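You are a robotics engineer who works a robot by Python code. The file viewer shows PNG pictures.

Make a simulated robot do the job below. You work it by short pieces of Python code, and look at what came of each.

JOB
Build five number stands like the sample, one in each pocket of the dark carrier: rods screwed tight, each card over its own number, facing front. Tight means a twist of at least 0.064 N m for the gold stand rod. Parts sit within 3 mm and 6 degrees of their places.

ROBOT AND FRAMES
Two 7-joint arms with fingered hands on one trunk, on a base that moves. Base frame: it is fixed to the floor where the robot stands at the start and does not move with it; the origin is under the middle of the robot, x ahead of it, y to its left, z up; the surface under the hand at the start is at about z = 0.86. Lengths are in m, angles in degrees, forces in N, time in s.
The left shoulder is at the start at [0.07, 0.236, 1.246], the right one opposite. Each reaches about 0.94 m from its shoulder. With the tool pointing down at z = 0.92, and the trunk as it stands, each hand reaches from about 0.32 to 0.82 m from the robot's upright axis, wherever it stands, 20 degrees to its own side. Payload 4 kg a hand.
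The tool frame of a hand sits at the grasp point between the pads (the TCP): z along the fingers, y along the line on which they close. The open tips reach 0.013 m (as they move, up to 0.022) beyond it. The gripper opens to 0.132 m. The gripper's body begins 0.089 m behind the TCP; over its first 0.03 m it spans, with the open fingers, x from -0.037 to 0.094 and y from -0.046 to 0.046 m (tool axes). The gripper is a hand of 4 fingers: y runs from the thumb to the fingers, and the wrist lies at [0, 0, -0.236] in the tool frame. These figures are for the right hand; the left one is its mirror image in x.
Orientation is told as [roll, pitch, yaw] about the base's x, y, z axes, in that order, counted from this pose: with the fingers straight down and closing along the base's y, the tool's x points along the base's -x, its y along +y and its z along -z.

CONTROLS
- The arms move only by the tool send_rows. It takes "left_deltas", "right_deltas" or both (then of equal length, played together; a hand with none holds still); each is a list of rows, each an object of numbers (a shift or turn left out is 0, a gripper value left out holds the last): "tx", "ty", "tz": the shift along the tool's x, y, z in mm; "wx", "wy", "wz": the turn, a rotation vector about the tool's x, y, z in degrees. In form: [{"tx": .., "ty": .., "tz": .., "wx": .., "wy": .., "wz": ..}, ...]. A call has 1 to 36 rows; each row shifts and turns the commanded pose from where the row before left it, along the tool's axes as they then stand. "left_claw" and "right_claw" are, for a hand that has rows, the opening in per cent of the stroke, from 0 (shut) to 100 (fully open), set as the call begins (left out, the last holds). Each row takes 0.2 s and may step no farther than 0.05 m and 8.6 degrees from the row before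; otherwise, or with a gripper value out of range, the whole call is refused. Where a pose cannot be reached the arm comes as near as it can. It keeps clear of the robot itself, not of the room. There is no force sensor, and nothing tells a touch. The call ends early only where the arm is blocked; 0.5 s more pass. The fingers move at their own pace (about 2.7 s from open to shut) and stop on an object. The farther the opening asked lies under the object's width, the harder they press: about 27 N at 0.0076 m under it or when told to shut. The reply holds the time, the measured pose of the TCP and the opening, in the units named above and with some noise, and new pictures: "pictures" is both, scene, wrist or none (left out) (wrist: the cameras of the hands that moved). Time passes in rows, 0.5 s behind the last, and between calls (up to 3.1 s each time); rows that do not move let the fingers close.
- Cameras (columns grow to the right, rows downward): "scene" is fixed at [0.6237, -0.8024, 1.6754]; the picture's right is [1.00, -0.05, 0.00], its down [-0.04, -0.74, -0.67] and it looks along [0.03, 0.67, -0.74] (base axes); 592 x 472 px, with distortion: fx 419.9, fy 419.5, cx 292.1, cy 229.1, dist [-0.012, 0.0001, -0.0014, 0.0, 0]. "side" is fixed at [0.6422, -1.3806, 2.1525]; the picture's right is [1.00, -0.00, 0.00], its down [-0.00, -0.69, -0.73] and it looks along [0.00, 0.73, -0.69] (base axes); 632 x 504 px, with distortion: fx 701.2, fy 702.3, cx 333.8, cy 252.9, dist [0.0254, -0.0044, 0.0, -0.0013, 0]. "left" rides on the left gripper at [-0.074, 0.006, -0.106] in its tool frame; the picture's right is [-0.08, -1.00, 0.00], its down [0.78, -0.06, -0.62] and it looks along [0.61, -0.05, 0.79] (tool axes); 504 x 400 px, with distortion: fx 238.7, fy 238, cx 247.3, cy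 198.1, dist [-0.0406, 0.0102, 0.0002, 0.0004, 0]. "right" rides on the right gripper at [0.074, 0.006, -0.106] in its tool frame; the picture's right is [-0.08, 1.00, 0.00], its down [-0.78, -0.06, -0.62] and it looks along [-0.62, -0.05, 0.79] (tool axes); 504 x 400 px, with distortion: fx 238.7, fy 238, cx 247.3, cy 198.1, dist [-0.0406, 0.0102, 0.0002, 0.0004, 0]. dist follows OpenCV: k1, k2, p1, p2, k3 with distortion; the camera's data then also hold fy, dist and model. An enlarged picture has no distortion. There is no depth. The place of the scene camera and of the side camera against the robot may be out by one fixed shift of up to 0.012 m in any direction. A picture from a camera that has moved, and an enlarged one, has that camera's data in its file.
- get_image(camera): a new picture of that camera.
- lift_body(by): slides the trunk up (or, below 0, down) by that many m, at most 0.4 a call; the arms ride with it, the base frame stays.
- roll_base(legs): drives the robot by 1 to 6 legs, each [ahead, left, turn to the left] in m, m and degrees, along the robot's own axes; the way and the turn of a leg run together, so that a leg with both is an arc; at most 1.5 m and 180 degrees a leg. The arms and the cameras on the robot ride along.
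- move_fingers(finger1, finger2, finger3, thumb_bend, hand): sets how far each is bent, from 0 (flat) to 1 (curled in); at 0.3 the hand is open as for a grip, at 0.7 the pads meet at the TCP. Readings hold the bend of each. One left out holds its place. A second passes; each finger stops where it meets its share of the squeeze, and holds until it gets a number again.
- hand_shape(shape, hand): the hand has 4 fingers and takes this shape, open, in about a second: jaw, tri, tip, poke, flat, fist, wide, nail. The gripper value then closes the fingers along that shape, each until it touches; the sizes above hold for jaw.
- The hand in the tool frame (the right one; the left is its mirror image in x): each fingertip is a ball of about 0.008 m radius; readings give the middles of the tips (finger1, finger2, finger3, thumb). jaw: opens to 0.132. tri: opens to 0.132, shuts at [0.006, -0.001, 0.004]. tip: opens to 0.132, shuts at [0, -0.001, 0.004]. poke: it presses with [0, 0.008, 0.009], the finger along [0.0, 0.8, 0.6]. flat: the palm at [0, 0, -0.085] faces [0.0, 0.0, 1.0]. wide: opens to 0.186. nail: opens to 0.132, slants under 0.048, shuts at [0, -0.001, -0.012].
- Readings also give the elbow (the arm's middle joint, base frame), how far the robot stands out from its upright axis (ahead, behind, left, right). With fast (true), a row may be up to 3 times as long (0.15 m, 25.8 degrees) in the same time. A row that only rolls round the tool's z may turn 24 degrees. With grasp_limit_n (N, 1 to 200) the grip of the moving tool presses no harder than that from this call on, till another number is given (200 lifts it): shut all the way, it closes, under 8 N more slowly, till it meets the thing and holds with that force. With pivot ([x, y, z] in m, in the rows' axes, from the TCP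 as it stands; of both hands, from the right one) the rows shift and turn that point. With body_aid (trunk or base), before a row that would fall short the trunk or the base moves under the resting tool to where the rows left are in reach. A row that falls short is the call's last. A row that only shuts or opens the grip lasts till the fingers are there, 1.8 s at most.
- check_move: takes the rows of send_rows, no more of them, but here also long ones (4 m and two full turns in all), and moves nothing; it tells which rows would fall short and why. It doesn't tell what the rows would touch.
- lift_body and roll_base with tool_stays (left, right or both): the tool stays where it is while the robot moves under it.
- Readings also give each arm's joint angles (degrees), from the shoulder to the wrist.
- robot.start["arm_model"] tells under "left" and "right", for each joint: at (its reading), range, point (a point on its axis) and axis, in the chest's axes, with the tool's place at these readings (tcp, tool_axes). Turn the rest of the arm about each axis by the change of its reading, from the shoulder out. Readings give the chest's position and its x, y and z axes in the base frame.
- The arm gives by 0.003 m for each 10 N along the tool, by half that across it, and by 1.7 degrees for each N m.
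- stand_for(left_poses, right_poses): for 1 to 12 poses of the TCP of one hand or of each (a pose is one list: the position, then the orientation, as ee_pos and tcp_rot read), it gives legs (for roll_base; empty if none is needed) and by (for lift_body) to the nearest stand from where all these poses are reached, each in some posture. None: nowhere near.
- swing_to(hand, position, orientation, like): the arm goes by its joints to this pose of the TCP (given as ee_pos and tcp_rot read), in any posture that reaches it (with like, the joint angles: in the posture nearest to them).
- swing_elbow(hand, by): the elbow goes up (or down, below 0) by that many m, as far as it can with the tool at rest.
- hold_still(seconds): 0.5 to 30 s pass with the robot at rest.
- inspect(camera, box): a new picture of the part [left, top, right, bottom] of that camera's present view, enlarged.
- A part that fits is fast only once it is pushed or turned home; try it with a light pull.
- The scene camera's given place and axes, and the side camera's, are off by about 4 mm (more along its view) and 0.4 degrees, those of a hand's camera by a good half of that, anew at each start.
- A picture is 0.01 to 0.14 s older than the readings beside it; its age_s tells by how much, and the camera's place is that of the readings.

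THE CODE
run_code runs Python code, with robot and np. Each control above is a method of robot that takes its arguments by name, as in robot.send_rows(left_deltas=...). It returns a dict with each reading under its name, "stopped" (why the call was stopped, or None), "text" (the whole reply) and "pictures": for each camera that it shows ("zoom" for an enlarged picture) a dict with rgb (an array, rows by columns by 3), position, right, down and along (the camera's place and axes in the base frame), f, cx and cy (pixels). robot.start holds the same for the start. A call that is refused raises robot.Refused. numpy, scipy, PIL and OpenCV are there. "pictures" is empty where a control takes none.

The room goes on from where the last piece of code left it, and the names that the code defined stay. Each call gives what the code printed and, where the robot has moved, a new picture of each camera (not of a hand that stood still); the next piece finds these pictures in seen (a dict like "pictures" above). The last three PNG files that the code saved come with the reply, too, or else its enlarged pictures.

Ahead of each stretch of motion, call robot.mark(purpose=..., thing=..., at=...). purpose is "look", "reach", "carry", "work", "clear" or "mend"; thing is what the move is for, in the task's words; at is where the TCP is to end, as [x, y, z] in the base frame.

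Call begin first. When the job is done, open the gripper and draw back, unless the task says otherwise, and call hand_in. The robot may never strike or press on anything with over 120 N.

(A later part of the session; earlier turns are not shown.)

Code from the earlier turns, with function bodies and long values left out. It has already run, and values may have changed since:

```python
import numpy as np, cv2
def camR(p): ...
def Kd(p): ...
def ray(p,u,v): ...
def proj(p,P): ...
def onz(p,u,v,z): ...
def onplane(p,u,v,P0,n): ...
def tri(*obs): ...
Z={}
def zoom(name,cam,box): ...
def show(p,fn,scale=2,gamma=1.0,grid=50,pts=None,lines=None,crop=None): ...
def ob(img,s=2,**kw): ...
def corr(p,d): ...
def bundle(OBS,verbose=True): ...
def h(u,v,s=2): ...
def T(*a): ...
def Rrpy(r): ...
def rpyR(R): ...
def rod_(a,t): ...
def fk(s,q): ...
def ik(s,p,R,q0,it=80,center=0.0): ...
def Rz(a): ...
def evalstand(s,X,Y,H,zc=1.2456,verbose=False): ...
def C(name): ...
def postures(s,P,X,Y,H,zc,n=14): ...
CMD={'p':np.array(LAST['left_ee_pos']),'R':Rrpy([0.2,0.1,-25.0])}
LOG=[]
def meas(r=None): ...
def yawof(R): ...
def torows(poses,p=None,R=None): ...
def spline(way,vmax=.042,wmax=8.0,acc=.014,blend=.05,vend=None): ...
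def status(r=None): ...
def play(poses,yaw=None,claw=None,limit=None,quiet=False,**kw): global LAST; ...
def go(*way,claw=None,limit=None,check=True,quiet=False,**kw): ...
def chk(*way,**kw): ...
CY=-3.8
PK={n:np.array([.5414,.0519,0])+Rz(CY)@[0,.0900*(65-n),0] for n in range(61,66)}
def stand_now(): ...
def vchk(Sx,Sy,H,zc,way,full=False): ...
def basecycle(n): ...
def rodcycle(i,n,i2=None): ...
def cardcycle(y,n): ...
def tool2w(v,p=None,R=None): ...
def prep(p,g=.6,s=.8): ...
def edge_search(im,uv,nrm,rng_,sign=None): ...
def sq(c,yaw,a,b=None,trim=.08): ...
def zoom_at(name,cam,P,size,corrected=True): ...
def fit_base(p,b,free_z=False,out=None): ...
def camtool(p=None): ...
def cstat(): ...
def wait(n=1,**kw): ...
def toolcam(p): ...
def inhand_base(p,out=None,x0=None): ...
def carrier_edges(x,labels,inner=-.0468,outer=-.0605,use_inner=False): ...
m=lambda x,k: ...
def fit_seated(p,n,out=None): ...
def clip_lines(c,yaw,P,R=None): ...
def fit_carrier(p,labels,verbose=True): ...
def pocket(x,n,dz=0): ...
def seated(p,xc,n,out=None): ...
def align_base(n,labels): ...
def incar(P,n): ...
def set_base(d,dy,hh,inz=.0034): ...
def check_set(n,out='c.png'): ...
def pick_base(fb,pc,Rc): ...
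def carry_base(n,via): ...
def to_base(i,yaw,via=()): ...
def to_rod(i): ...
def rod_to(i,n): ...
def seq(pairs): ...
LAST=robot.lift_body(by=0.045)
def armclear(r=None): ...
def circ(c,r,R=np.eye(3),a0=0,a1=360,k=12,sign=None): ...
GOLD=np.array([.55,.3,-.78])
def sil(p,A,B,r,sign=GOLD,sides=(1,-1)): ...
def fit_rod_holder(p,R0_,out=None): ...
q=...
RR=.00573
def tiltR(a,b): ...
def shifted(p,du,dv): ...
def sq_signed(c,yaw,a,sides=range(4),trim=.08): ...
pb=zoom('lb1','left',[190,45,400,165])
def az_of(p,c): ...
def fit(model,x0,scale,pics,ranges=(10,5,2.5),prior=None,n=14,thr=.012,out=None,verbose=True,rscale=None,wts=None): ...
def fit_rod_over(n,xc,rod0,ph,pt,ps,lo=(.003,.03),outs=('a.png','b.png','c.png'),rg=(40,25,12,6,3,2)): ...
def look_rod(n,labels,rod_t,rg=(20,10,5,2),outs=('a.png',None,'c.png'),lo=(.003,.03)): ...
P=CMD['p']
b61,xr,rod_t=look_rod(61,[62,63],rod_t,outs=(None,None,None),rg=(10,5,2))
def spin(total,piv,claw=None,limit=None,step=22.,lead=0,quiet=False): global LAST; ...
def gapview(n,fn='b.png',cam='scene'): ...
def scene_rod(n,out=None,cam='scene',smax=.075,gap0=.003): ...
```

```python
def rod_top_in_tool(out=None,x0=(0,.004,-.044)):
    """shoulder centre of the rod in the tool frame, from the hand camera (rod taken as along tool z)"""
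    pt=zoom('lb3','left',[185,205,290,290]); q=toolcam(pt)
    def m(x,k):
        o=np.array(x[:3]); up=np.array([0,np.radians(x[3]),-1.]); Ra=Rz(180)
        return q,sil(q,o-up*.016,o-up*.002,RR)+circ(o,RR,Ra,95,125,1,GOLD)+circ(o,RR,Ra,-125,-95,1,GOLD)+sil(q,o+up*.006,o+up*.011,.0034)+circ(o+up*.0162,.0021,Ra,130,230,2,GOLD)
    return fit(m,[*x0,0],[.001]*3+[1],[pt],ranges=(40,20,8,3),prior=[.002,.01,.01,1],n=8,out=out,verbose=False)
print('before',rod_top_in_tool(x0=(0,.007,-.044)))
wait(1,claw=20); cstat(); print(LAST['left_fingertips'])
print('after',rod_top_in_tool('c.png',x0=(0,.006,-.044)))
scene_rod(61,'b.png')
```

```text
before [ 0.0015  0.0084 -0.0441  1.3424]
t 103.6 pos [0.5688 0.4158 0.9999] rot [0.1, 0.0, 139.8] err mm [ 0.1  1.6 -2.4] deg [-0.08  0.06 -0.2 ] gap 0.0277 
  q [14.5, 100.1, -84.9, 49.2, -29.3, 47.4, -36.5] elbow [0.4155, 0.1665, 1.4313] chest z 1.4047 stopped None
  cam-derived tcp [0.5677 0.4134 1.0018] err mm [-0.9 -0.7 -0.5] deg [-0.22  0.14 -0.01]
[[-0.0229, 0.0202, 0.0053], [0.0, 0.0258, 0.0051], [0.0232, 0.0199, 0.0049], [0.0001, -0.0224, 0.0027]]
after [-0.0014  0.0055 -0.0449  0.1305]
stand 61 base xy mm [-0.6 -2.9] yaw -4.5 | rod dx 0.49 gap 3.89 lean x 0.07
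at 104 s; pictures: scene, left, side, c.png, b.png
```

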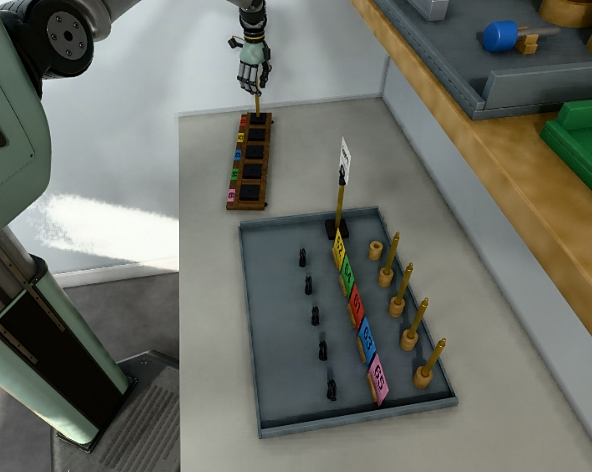

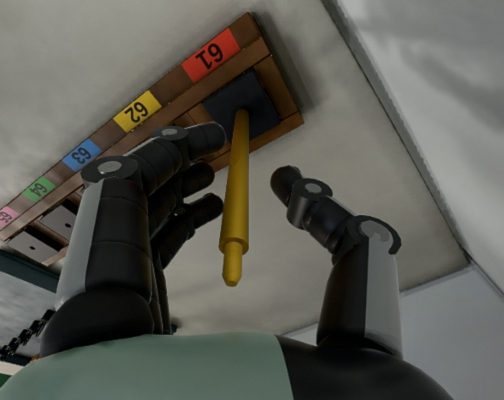

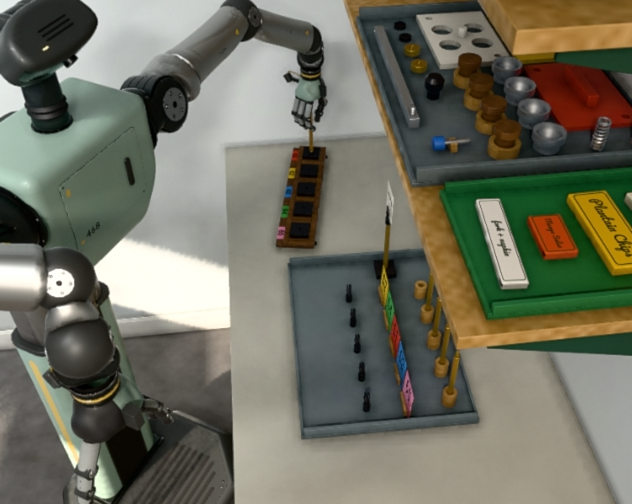

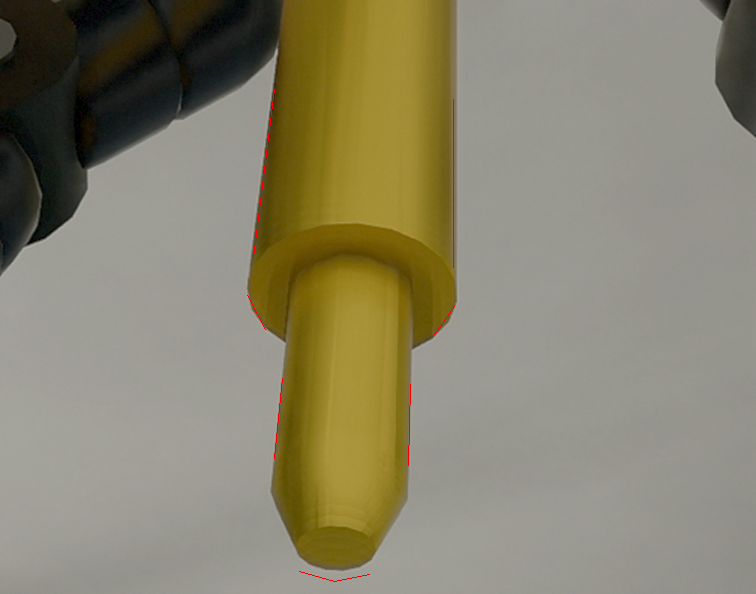

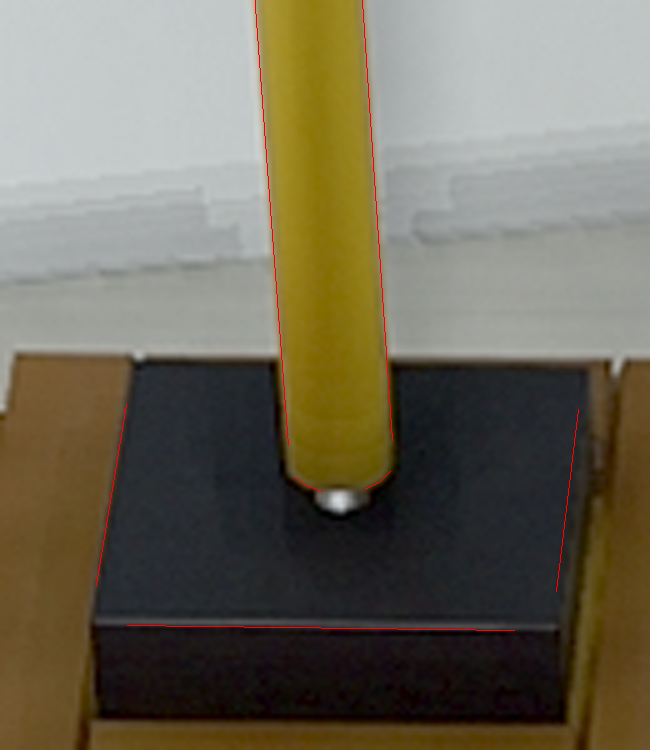

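```python
def spin_poses(total,A,piv0,piv1,dz=0,step=22.):
    n=int(np.ceil(abs(total)/step))+1; w=np.ones(n); w[0]=w[-1]=.5; s=np.cumsum(w)/w.sum(); out=[]
    for si in s:
        R=CMD['R']@Rz(total*si); pv=np.r_[np.array(piv0)*(1-si)+np.array(piv1)*si,0]
        out.append((np.r_[A[:2],CMD['p'][2]+dz*si]-R@pv,R))
    return out
def axis_from(piv): return CMD['p']+CMD['R']@np.r_[piv,0]
A61=axis_from([-.0008,.0054]); print(A61)
for tot in(-235,-250,-265):
    print(tot,robot.check_move(left_deltas=torows(spin_poses(tot,A61,[-.0008,.0054],[0,.003])))['text'].split('\nleft f')[0])
def pivot_for(total,piv0,piv1):
    """fixed pivot whose turn takes the rod from piv0 to piv1 in the tool frame"""
    R=Rz(total)[:2,:2]; return np.linalg.solve(np.eye(2)-R,np.array(piv0)-R@np.array(piv1))
pv=pivot_for(-240,[-.0008,.0054],[0,.003]); print(pv)
spin(-240,pv); print(rod_top_in_tool(x0=(0,.003,-.045)), axis_from([0,.003]))
wait(1,claw=2); print(LAST['left_fingertips']); print(rod_top_in_tool(x0=(0,.003,-.045)))
scene_rod(61)
```

```text
[0.5646 0.4105 1.0023]
-235 every row is in reach
-250 every row is in reach
-265 left hand would fall short: row 14 (row 14: joint 3, 7 at its end (1 is at the shoulder); short by 0.003 m and 10.0 degrees; another posture of the arm reaches the last pose; with body_aid the robot looks for a place from which the rows are in reach)
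[-0.0011  0.004 ]
t 106.5 pos [0.5649 0.4089 0.9999] rot [-0.1, 0.3, 20.0] err mm [-0.7  1.2 -2.4] deg [-0.2   0.25  0.  ] gap 0.0269 
  q [74.8, 96.2, -117.4, 36.2, -63.2, 34.2, 172.9] elbow [0.4067, 0.1708, 1.3923] chest z 1.4018 stopped None
[ 0.0006  0.0037 -0.045   0.1417] [0.5646 0.4105 1.0023]
t 108.2 pos [0.5652 0.4087 0.9994] rot [0.0, 0.3, 19.7] err mm [-0.4  1.  -2.9] deg [-0.1   0.28 -0.3 ] gap 0.0063 
  q [74.8, 96.3, -117.3, 36.4, -63.1, 34.0, 172.7] elbow [0.4028, 0.17, 1.3884] chest z 1.4018 stopped None
[[-0.0224, 0.0004, 0.0014], [-0.0002, 0.0157, 0.006], [0.023, 0.0016, 0.0008], [0.0, -0.008, 0.0007]]
[-0.0002  0.0062 -0.0459  0.98  ]
stand 61 base xy mm [-0.7 -1.8] yaw -5.0 | rod dx 0.19 gap 3.6 lean x 0.41
at 108 s; pictures: scene, left, side, 342_zoom.png, 344_zoom.png, 346_zoom.png
```

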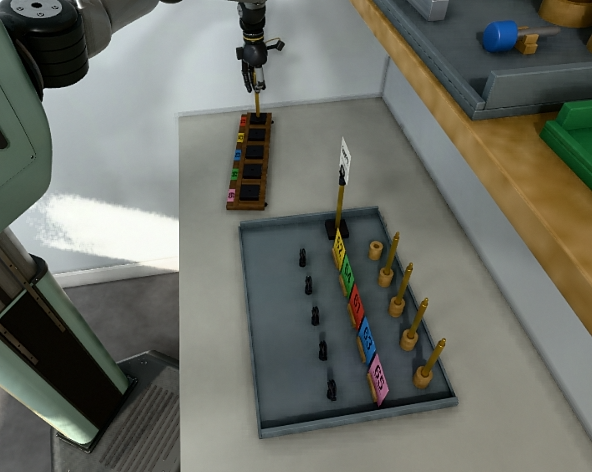

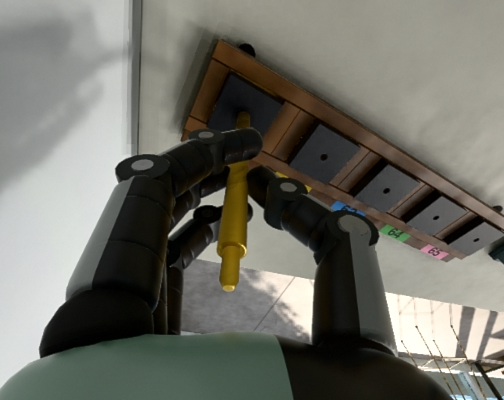

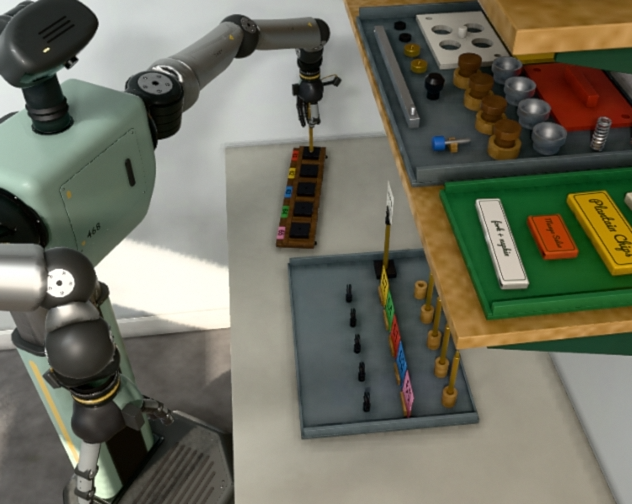

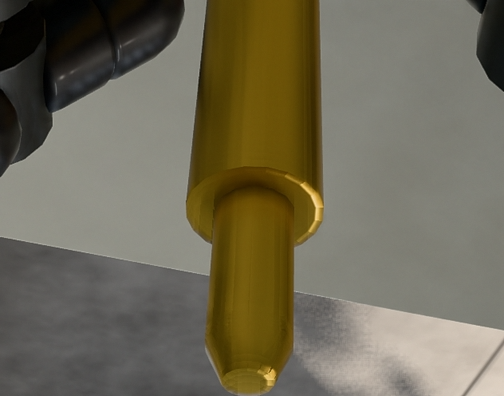

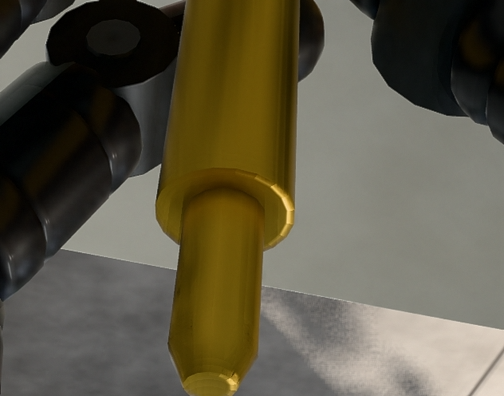

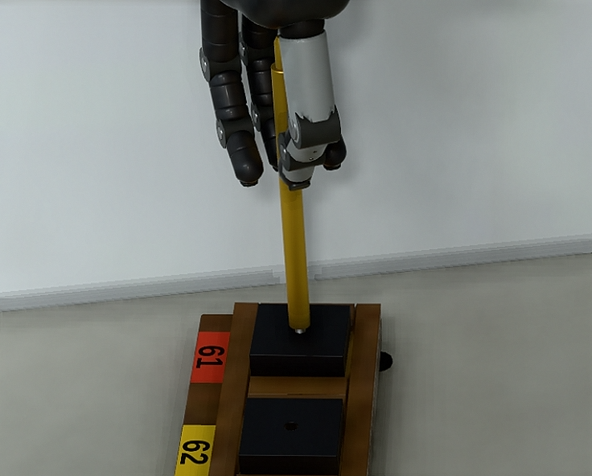

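```python
def spin(total,piv,feed=0.,claw=None,limit=None,step=23.,quiet=False):
    """total>0: clockwise seen from above; piv = fixed point (tool x,y); feed (m, down) goes with the short first row"""
    global LAST
    sg=np.sign(total); rest=abs(total)-8; n=int(np.ceil((rest+step/2)/step)); w=np.ones(n); w[-1]=.5; w=w/w.sum()*rest
    rows=[dict(wz=float(sg*8),tz=float(feed*1000))]+[dict(wz=round(float(sg*a),3)) for a in w]; a=dict(left_deltas=rows)
    pv=np.array([piv[0],piv[1],0.])
    if np.linalg.norm(pv)>0: a['pivot']=[float(v) for v in pv]
    if claw is not None: a['left_claw']=float(claw)
    if limit is not None: a['grasp_limit_n']=limit
    LAST=robot.send_rows(**a)
    A=CMD['p']+CMD['R']@(pv+[0,0,feed]); CMD['R']=CMD['R']@Rz(total); CMD['p']=A-CMD['R']@pv; CMD['yaw']-=total
    LOG.append((dict(CMD),LAST))
    if LAST['stopped']: print(LAST['text']); raise RuntimeError('stopped')
    if not quiet: status()
def rod_height(n,labels,y0=.0055):
    """shoulder of the rod over the label level, by the hand camera"""
    p=zoom('lw','left',[0,0,504,260]); xc=fit_carrier(p,labels,False); pc,Rc=camtool(p); t=rod_top_in_tool(x0=(0,y0,-.045))
    S=pc+Rc@t[:3]; print('  top in tool',t,'shoulder over labels mm',round((S[2]-xc[3])*1000,2),'tcp over labels',round((pc[2]-xc[3])*1000,2),'from pocket',((S-pocket(xc,n))*1000)[:2].round(1))
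    return t,xc
spin(245,pivot_for(245,[0,.0037],[0,.0057]),feed=.0012); print(LAST['left_fingertips'])
rod_height(61,[61,62,63]); scene_rod(61)
wait(1,claw=20)
rod_height(61,[61,62,63]); scene_rod(61); gapview(61);
```

```text
t 111.1 pos [0.5674 0.4145 0.9993] rot [0.5, 0.1, 134.9] err mm [-1.  -0.7 -1.8] deg [-0.42  0.28 -0.1 ] gap 0.005 
  q [14.3, 99.5, -84.6, 48.2, -30.1, 48.0, -42.3] elbow [0.4137, 0.1641, 1.4296] chest z 1.4034 stopped None
[[-0.0233, 0.0052, 0.0028], [-0.0005, 0.0154, 0.0062], [0.0226, 0.0067, 0.004], [0.0, -0.0102, 0.0032]]
  top in tool [-0.0009  0.0039 -0.0457 -0.1666] shoulder over labels mm 172.86 tcp over labels 127.1 from pocket [-0.2  2. ]
stand 61 base xy mm [-0.7 -2.3] yaw -4.6 | rod dx 0.26 gap 2.95 lean x 0.64
t 112.6 pos [0.5675 0.416  0.9994] rot [0.3, 0.1, 135.1] err mm [-0.9  0.8 -1.7] deg [-0.28  0.14  0.1 ] gap 0.0256 
  q [14.7, 99.6, -85.1, 48.3, -29.8, 47.8, -41.9] elbow [0.4124, 0.165, 1.4282] chest z 1.4023 stopped None
  top in tool [ 0.0003  0.006  -0.0462  0.4237] shoulder over labels mm 171.95 tcp over labels 125.66 from pocket [-0.2  0.5]
stand 61 base xy mm [-0.6 -2.9] yaw -4.6 | rod dx 0.42 gap 3.17 lean x 0.16
at 113 s; pictures: scene, left, side, b.png
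```

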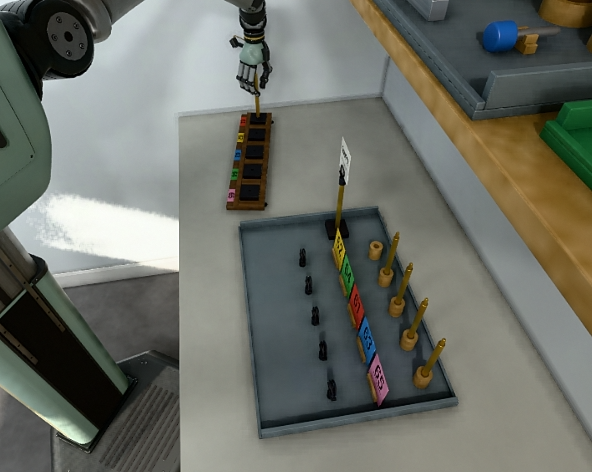

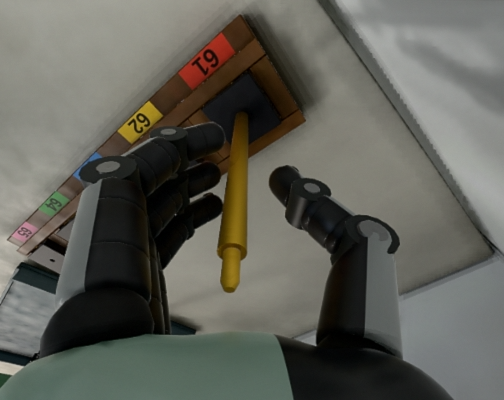

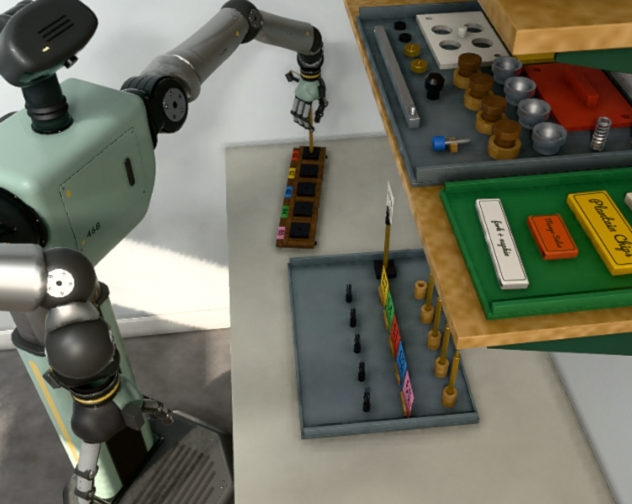

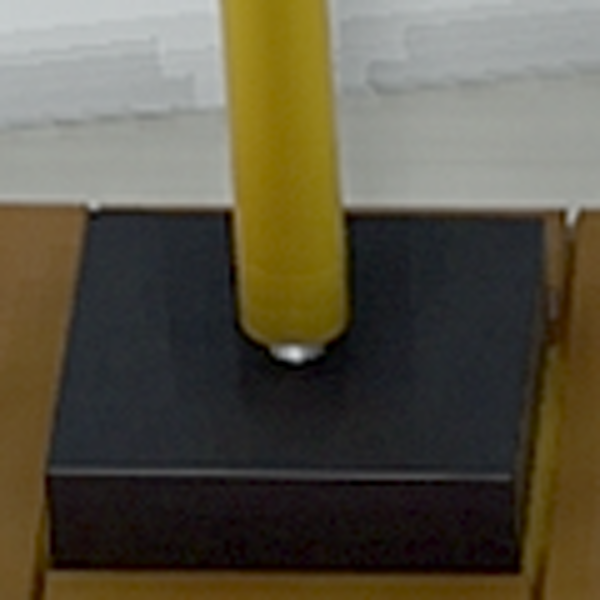

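```python
def spin(total,piv,feed=0.,claw=None,limit=None,step=23.,quiet=False):
    """total>0: clockwise seen from above; piv = fixed point (tool x,y); a claw value is reached in a still first row"""
    global LAST
    sg=np.sign(total); rest=abs(total)-8; n=int(np.ceil((rest+step/2)/step)); w=np.ones(n); w[-1]=.5; w=w/w.sum()*rest
    rows=([dict(tz=0.0)] if claw is not None else [])+[dict(wz=float(sg*8),tz=float(feed*1000))]+[dict(wz=round(float(sg*a),3)) for a in w]; a=dict(left_deltas=rows)
    pv=np.array([piv[0],piv[1],0.])
    if np.linalg.norm(pv)>0: a['pivot']=[float(v) for v in pv]
    if claw is not None: a['left_claw']=float(claw)
    if limit is not None: a['grasp_limit_n']=limit
    t0=LAST['clock']; LAST=robot.send_rows(**a)
    A=CMD['p']+CMD['R']@(pv+[0,0,feed]); CMD['R']=CMD['R']@Rz(total); CMD['p']=A-CMD['R']@pv; CMD['yaw']-=total
    LOG.append((dict(CMD),LAST))
    if LAST['stopped']: print(LAST['text']); raise RuntimeError('stopped')
    if not quiet: print('spin',total,'rows',len(rows),'dt',round(LAST['clock']-t0,1),'J7',LAST['left_joint angles'][6],'tips',[LAST['left_fingertips'][i][1] for i in(0,1,3)])
PV=[0,.0047]
spin(-238,pivot_for(-238,[0,.0057],PV),feed=-.0004); print(rod_top_in_tool(x0=(0,.005,-.045)))
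spin(238,PV,feed=.0011,claw=2); scene_rod(61); print(rod_top_in_tool(x0=(0,.005,-.045)))
gapview(61);
```

```text
spin -238 rows 12 dt 2.8 J7 166.4 tips [0.0207, 0.0213, -0.0224]
[ 0.0002  0.0055 -0.0452 -0.181 ]
spin 238 rows 13 dt 4.3 J7 -43.6 tips [0.0078, 0.0165, -0.0096]
stand 61 base xy mm [-0.6 -3.2] yaw -4.8 | rod dx 0.52 gap 2.45 lean x -0.03
[ 0.0002  0.0043 -0.0455  0.5   ]
at 120 s; pictures: scene, left, side, b.png
```

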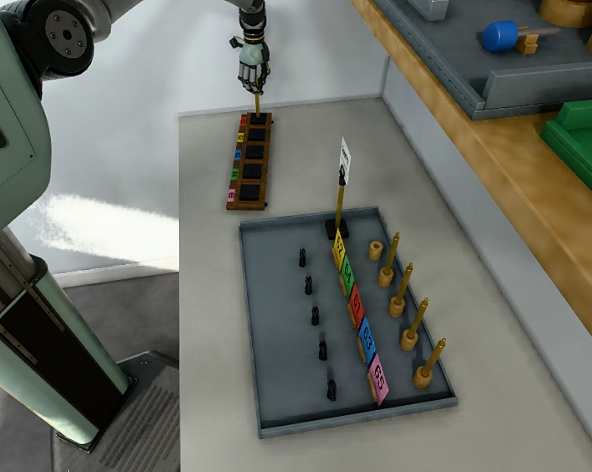

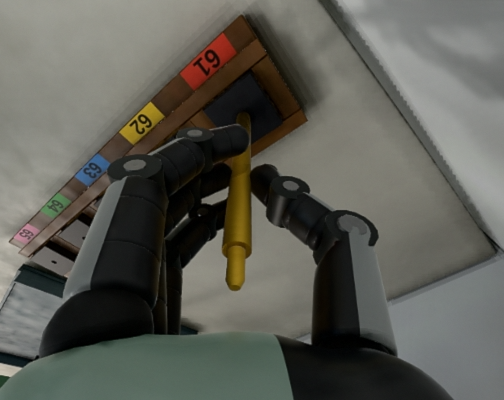

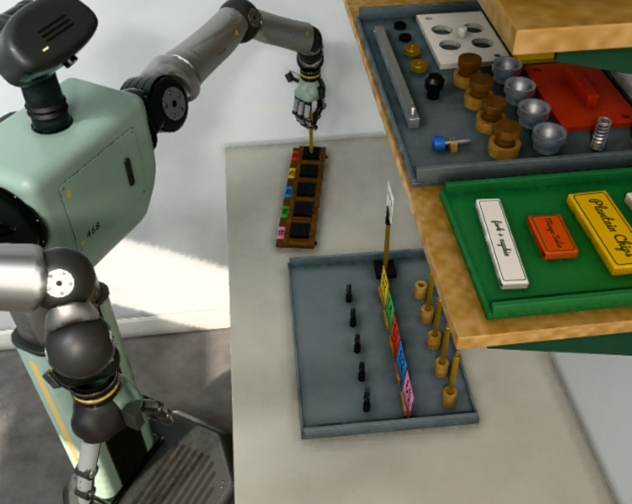

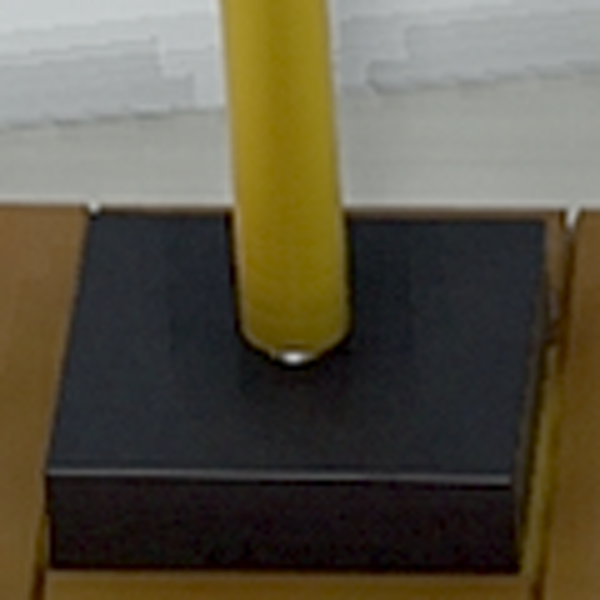

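```python
def stroke(n,back,fwd=None,check=True,pv0=None):
    spin(-back,PV if pv0 is None else pivot_for(-back,pv0,PV),feed=-.0005,claw=19)
    spin(fwd or back,PV,feed=.0005+(fwd or back)/360*.001,claw=2)
    if check: return scene_rod(n)
stroke(61,238); stroke(61,238); print(rod_top_in_tool(x0=(0,.005,-.045))); gapview(61);
```

```text
spin -238 rows 13 dt 4.1 J7 165.8 tips [0.0205, 0.021, -0.0225]
spin 238 rows 13 dt 4.3 J7 -42.0 tips [0.0084, 0.0161, -0.0112]
stand 61 base xy mm [-0.6 -3. ] yaw -4.7 | rod dx 0.69 gap 1.99 lean x -0.05
spin -238 rows 13 dt 4.1 J7 167.0 tips [0.0211, 0.0206, -0.0214]
spin 238 rows 13 dt 4.1 J7 -42.4 tips [0.0061, 0.0156, -0.0107]
stand 61 base xy mm [-0.7 -2. ] yaw -4.7 | rod dx 0.6 gap 1.4 lean x 0.12
[ 0.0003  0.0031 -0.046  -0.5417]
at 136 s; pictures: scene, side, b.png
```

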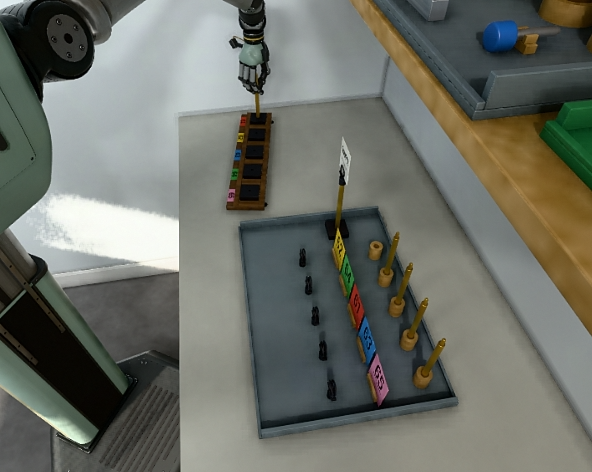

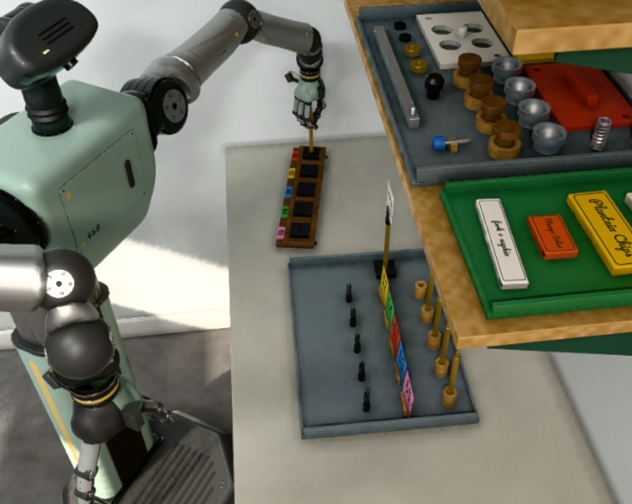

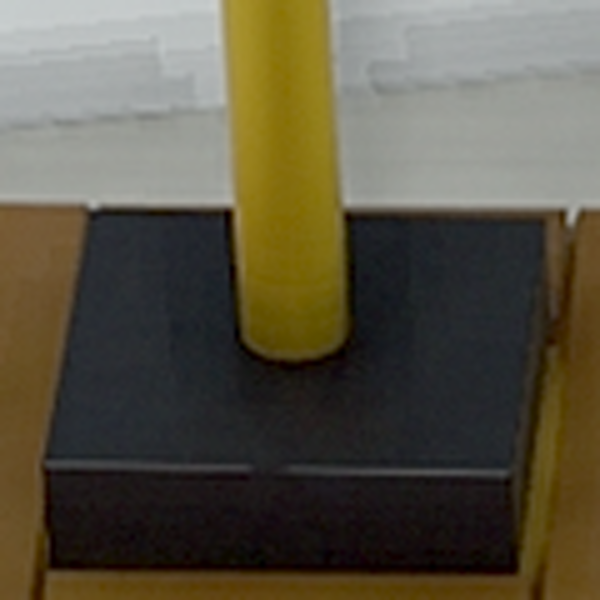

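```python
def hand_pose_vs_carrier(labels,box=(0,0,504,260)):
    """tool pose in the carrier frame (6 dof) from the label edges"""
    p=zoom('lw','left',list(box)); xc=fit_carrier(p,labels,False)
    def m(x,k):
        return corr(p,np.r_[x[:3],np.radians(x[3:])]),carrier_edges(xc,labels)
    x=fit(m,np.zeros(6),[.001]*3+[1]*3,[p],ranges=(3,2),prior=[.003]*3+[.5]*3,n=20,verbose=False)
    pc,Rc=camtool(m(x,0)[0]); Rk=Rz(xc[2]); R=Rk.T@Rc
    return np.r_[Rk.T@(pc-np.r_[xc[:2],xc[3]])*1000,rpyR(R)]
def let_go_twist(labels,claw=19):
    a=np.mean([hand_pose_vs_carrier(labels) for _ in range(1)],0); qa=np.array(LAST['left_joint angles'])
    wait(1,claw=claw,quiet=True)
    b=hand_pose_vs_carrier(labels); d=b-a; d[5]=(d[5]+180)%360-180
    print('  spring back on release: mm',d[:3].round(2),'deg',d[3:].round(3),'=> twist about',round(-d[5]/1.7,3),'N m'); return d
let_go_twist([61,62,63,64,65]); scene_rod(61)
spin(-238,PV,feed=-.0005)
spin(238,PV,feed=.0011,claw=2); scene_rod(61); print(rod_top_in_tool(x0=(0,.005,-.045))); gapview(61);
```

```text
spring back on release: mm [ 1.75  0.83 -0.42] deg [-0.039 -0.004  0.199] => twist about -0.117 N m
stand 61 base xy mm [-0.6 -3. ] yaw -4.8 | rod dx 0.51 gap 1.21 lean x 0.08
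spin -238 rows 12 dt 2.9 J7 166.9 tips [0.0203, 0.0203, -0.0215]
spin 238 rows 13 dt 4.1 J7 -38.1 tips [0.004, 0.015, -0.01]
stand 61 base xy mm [-0.6 -2.6] yaw -4.9 | rod dx 0.74 gap 0.83 lean x -0.14
[-0.0007  0.0037 -0.0449  0.0786]
at 145 s; pictures: scene, side, b.png
```

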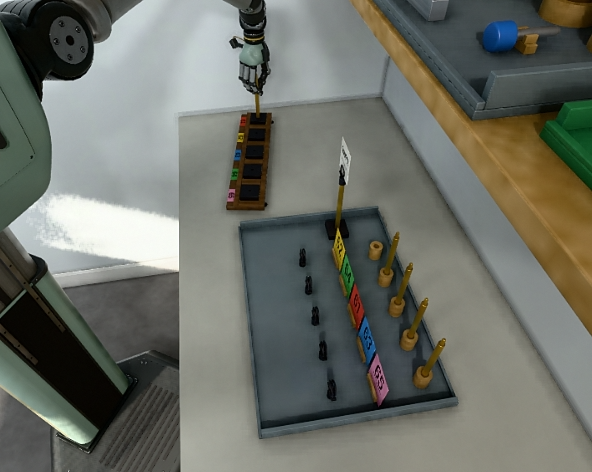

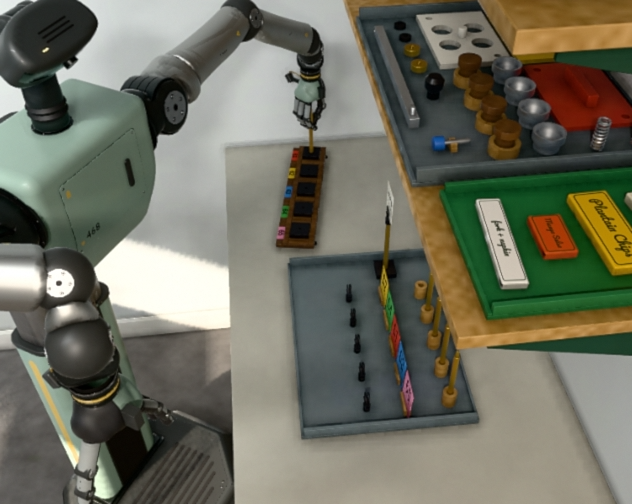

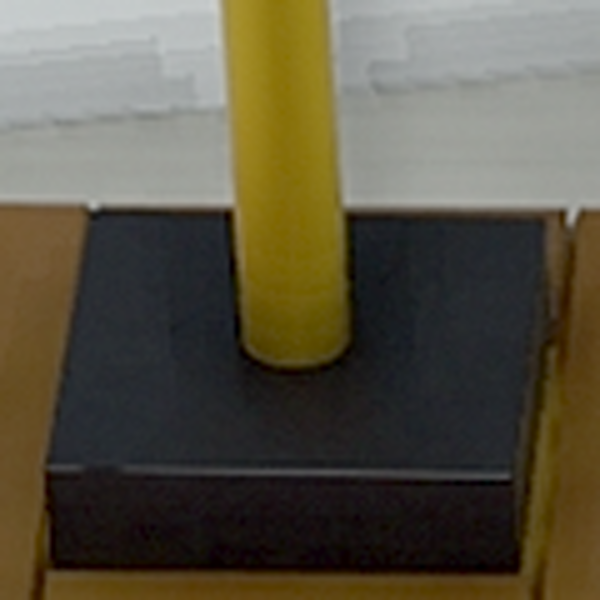

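```python
def rod_foot_v(n,q=None):
    """image height (as mm of rod travel) of the rod body's lower rim in the scene camera"""
    q=q or zoom_at('sc_g','scene',[*PK[n][:2],.95],.1); im=q['rgb'].astype(float); g=(im[...,0]+im[...,1])/2-im[...,2]
    u,v=proj(q,[*PK[n][:2],.895])[0]; u,v=int(u),int(v); row=g[v-10:v-4,u-16:u+17].mean(0); w=np.clip(row-row.max()*.5,0,None); uc=int(round(u-16+(w*np.arange(33)).sum()/w.sum()))
    col=g[v-8:v+16,uc-2:uc+4].mean(1); hi=col[:4].mean(); lo=col[-4:].mean(); s=np.clip((col-lo)/(hi-lo),0,1).sum()
    k=abs(proj(q,[*PK[n][:2],.896])[0][1]-proj(q,[*PK[n][:2],.895])[0][1]); return (s-8+v-proj(q,[*PK[n][:2],.895])[0][1])/k
print('foot',rod_foot_v(61))
wait(1,claw=19,quiet=True); print('foot open',rod_foot_v(61)); scene_rod(61)
spin(-238,PV,feed=-.0005); print('foot open',rod_foot_v(61))
spin(120,PV,feed=.0011,claw=2); print('foot',rod_foot_v(61)); scene_rod(61); print(rod_top_in_tool(x0=(0,.005,-.045))); status(); gapview(61);
show(Z['lb3'],'a.png',gamma=.9,grid=0,scale=1.5)
```

```text
foot 3.6229732598614866
foot open 3.8285262012383567
stand 61 base xy mm [-0.6 -2.9] yaw -4.7 | rod dx 0.39 gap 0.8 lean x 0.22
spin -238 rows 12 dt 2.9 J7 168.0 tips [0.0201, 0.0206, -0.0221]
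foot open 3.766096238741838
spin 120 rows 8 dt 3.2 J7 60.1 tips [0.0063, 0.0114, -0.0084]
foot 2.8228651204417585
stand 61 base xy mm [-1.2 -3.1] yaw -3.9 | rod dx 0.33 gap 2.52 lean x -3.08
[ 0.0021  0.0016 -0.0433  0.9399]
t 152.5 pos [0.5591 0.4149 0.9955] rot [0.0, 0.0, -107.1] err mm [-0.7  2.3 -2.4] deg [ 0.   0.  -0.1] gap 0.0035 
  q [43.2, 99.1, -99.6, 45.2, -47.7, 41.5, 60.1] elbow [0.4025, 0.1713, 1.4121] chest z 1.3979 stopped None
at 152 s; pictures: scene, left, side, b.png, a.png
```

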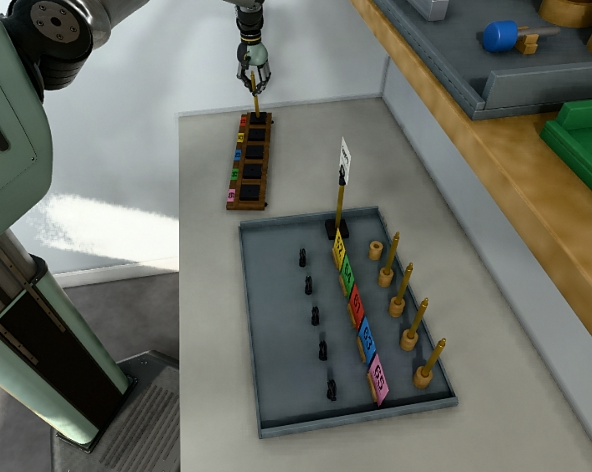

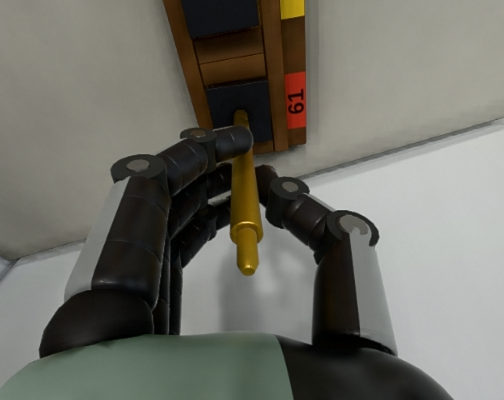

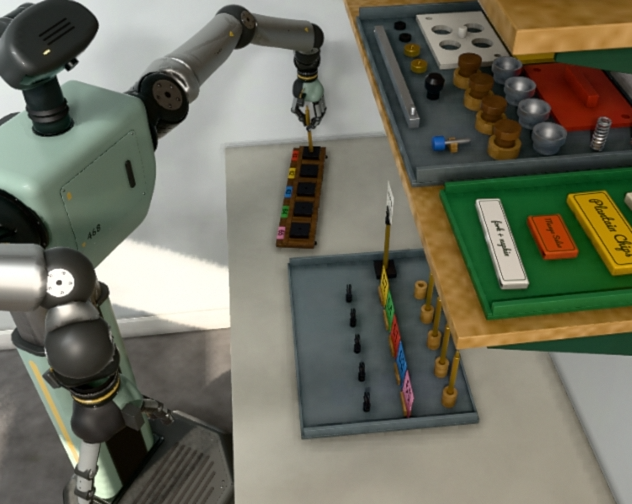

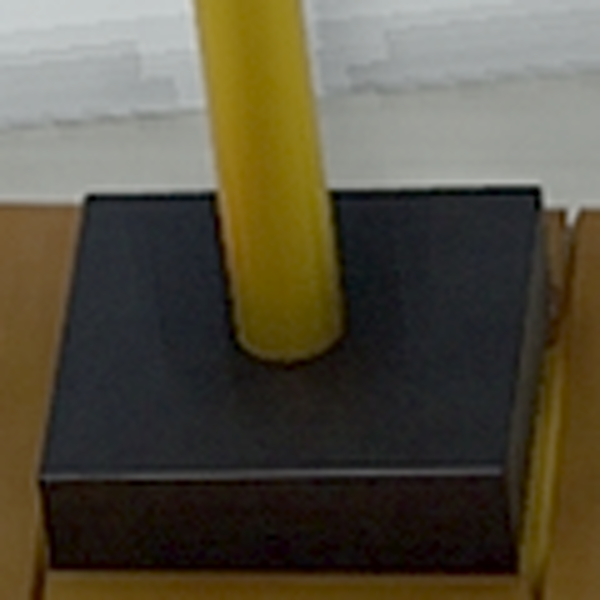

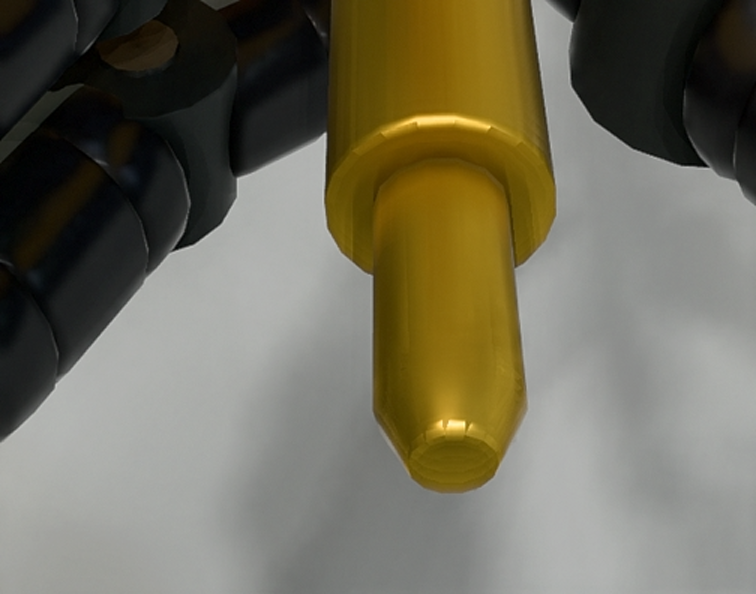

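```python
let_go_twist([61],claw=20); print('foot open',rod_foot_v(61)); scene_rod(61); print(rod_top_in_tool(x0=(0,.005,-.045))); gapview(61);
show(zoom('lb2','left',[180,40,320,160]),'a.png',gamma=.6,grid=0,scale=1.7)
```

```text
spring back on release: mm [-0.53 -1.14 -0.86] deg [-0.139 -0.052 -0.988] => twist about 0.581 N m
foot open 4.079868112961159
stand 61 base xy mm [-0.6 -3.5] yaw -4.7 | rod dx 0.77 gap 0.91 lean x -0.18
[-0.0005  0.007  -0.0463  0.0279]
at 154 s; pictures: scene, left, side, b.png, a.png
```

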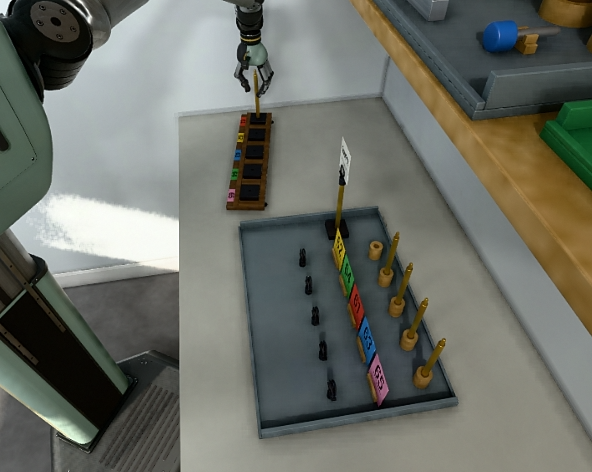

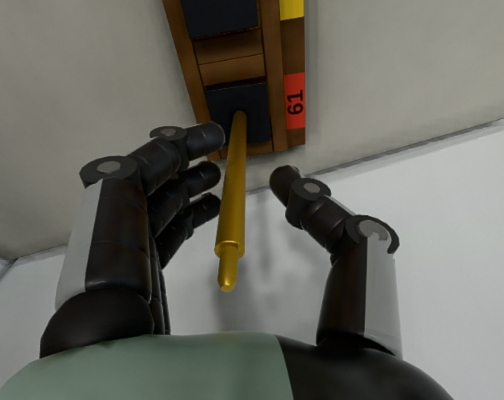

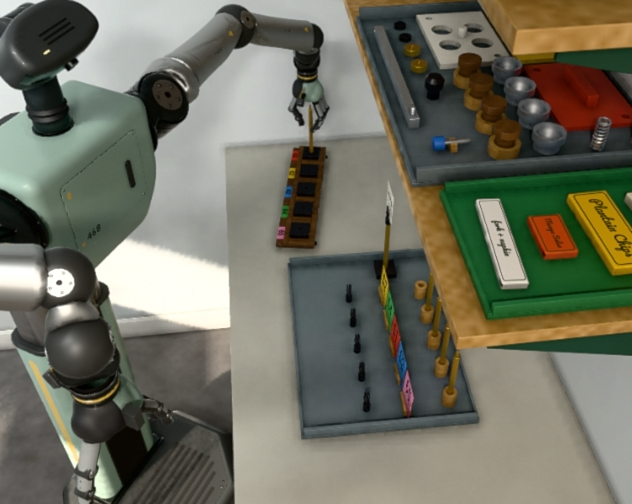

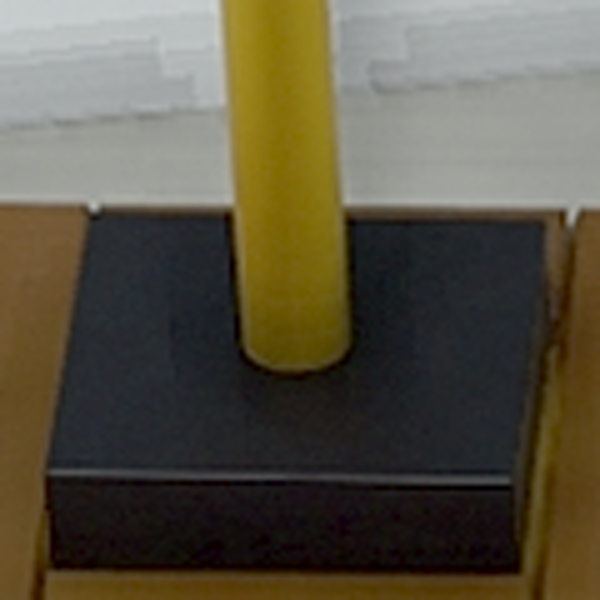

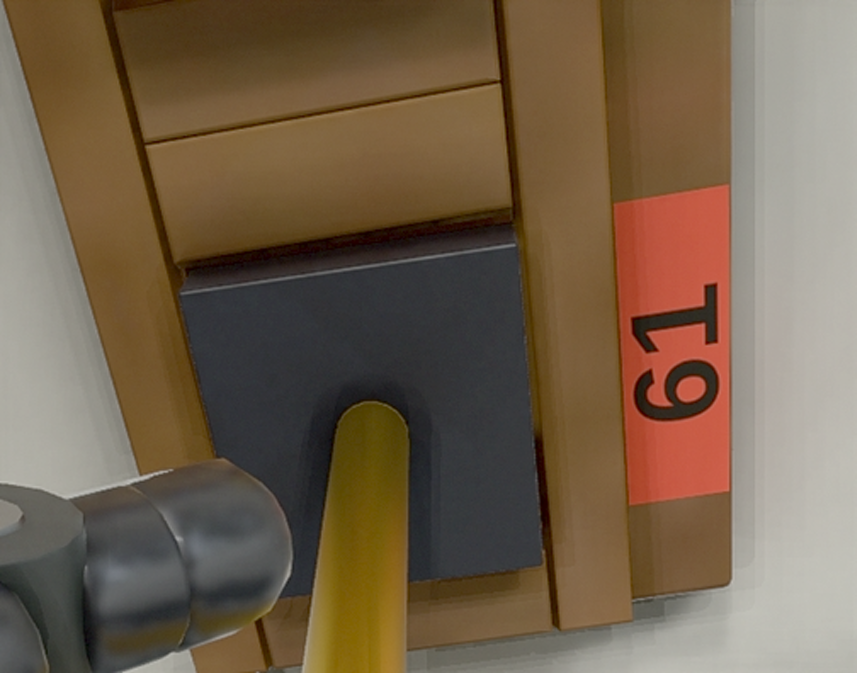

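```python
def tcp_h(labels): 
    p=zoom('lw','left',[120,0,400,222]); xc=fit_carrier(p,labels,False); pc,Rc=camtool(p); return (pc[2]-xc[3])*1000
wait(1,claw=0); t0=rod_top_in_tool(x0=(0,.007,-.046)); h0=(tcp_h([61]),LAST['left_ee_pos'][2],camtool()[0][2]); print(LAST['left_fingertips'],t0,h0)
P=CMD['p'].copy()
play([(P-[0,0,z],CMD['R']) for z in(.002,.004,.006,.007)]); t1=rod_top_in_tool(x0=(0,.007,-.046)); h1=(tcp_h([61]),LAST['left_ee_pos'][2],camtool()[0][2]); print(LAST['left_fingertips'],t1,h1)
show(Z['lb3'],'a.png',gamma=.9,grid=0,scale=1.5)
```

```text
t 155.9 pos [0.5593 0.4137 0.9955] rot [0.0, 0.0, -107.0] err mm [-0.5  1.1 -2.4] deg [0. 0. 0.] gap 0.0027 
  q [43.4, 99.2, -99.8, 45.6, -47.6, 41.3, 60.4] elbow [0.3961, 0.1714, 1.4128] chest z 1.3987 stopped None
[[-0.0233, -0.0036, -0.0001], [-0.0004, 0.0208, 0.0049], [0.0233, -0.0027, -0.0003], [-0.001, -0.0033, 0.0]] [-0.0001  0.0061 -0.0433  0.0861] (np.float64(120.67983581672902), 0.9955, np.float64(0.9954055169082945))
t 157.0 pos [0.5584 0.4132 0.9935] rot [0.3, 0.0, -106.8] err mm [-1.4  0.6  2.6] deg [-0.09 -0.29  0.2 ] gap 0.0011 
  q [43.9, 99.0, -101.0, 45.4, -46.3, 41.6, 61.4] elbow [0.399, 0.1713, 1.4119] chest z 1.4 stopped None
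[[-0.0235, -0.0073, -0.0009], [-0.0004, 0.0208, 0.0049], [0.0233, -0.0059, -0.0007], [0.0001, -0.0021, 0.0003]] [-0.      0.0061 -0.0446 -0.0148] (np.float64(119.70375188971394), 0.9935, np.float64(0.9947666800947544))
at 157 s; pictures: scene, left, side, a.png
```

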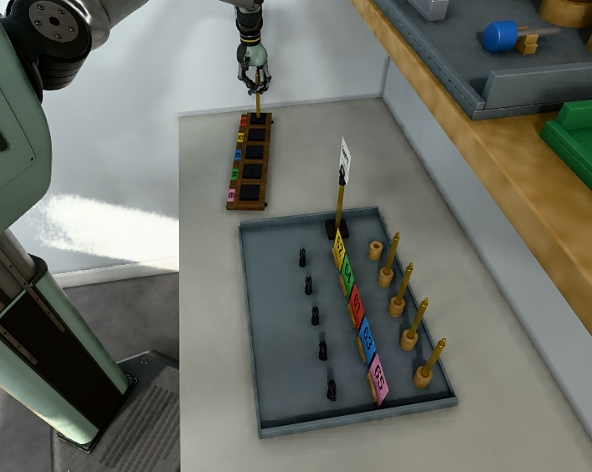

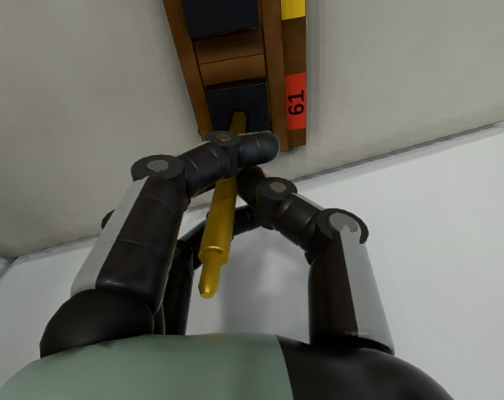

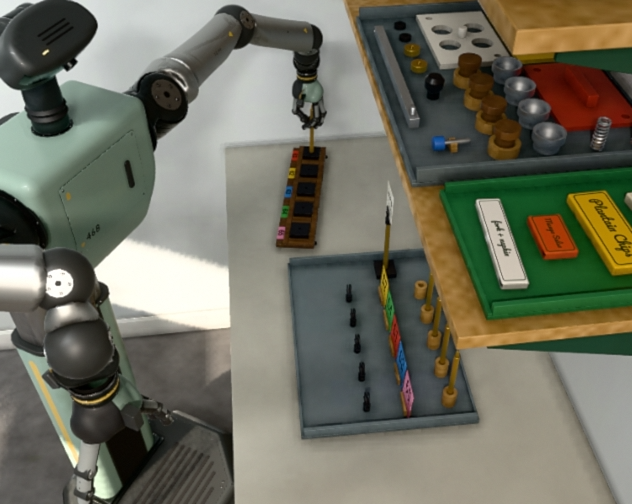

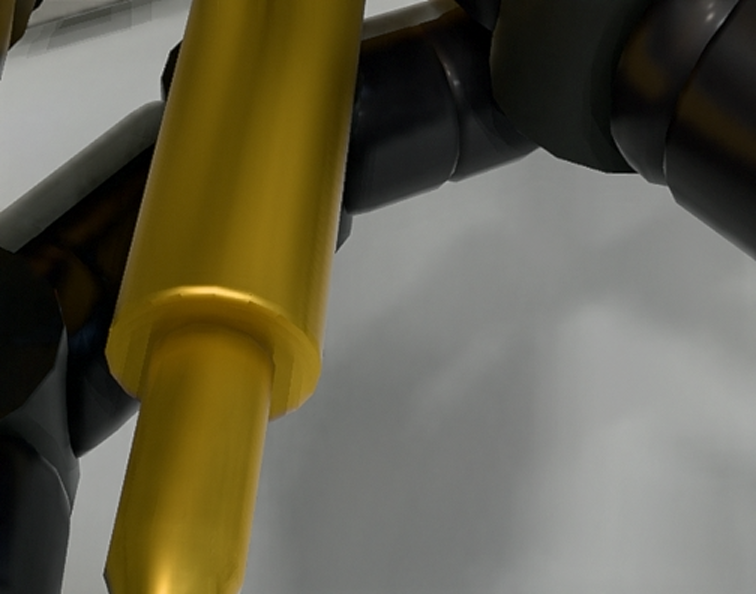

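```python
play([(CMD['p']+CMD['R']@[0,-.0018,-.002],CMD['R']),(CMD['p']+CMD['R']@[0,-.0036,-.004],CMD['R'])]); print(LAST['left_fingertips']); scene_rod(61)
pa=zoom('lt0','left',[170,215,260,305])
spin(35,[0,.0105]); print(LAST['left_fingertips']); scene_rod(61); status()
pb=zoom('lt1','left',[170,215,260,305])
q=dict(pa); q['rgb']=np.hstack([pa['rgb'],pb['rgb']]); show(q,'a.png',gamma=.9,grid=0,scale=1.3)
gapview(61);
```

```text
t 157.9 pos [0.5558 0.4138 0.993 ] rot [0.2, 0.0, -106.9] err mm [-0.6  0.2 -1.9] deg [-0.06 -0.19  0.1 ] gap 0.0008 
  q [44.2, 99.8, -101.1, 46.7, -46.3, 41.2, 61.4] elbow [0.3938, 0.1726, 1.4154] chest z 1.398 stopped None
[[-0.023, -0.0077, -0.0013], [-0.0004, 0.0208, 0.0049], [0.0233, -0.0059, -0.0007], [0.0005, -0.0025, 0.0008]]
stand 61 base xy mm [-0.6 -3.6] yaw -4.7 | rod dx 0.38 gap 1.22 lean x 0.73
Traceback (most recent call last):
  File "code71", line 4, in <module>
    spin(35,[0,.0105]); print(LAST['left_fingertips']); scene_rod(61); status()
    ~~~~^^^^^^^^^^^^^^
  File "code65", line 11, in spin
    t0=LAST['clock']; LAST=robot.send_rows(**a)
                           ~~~~~~~~~~~~~~~^^^^^
Refused: row 2 steps farther than a row can; nothing moved
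at 158 s; pictures: scene, side, 437_zoom.png, 438_zoom.png
```

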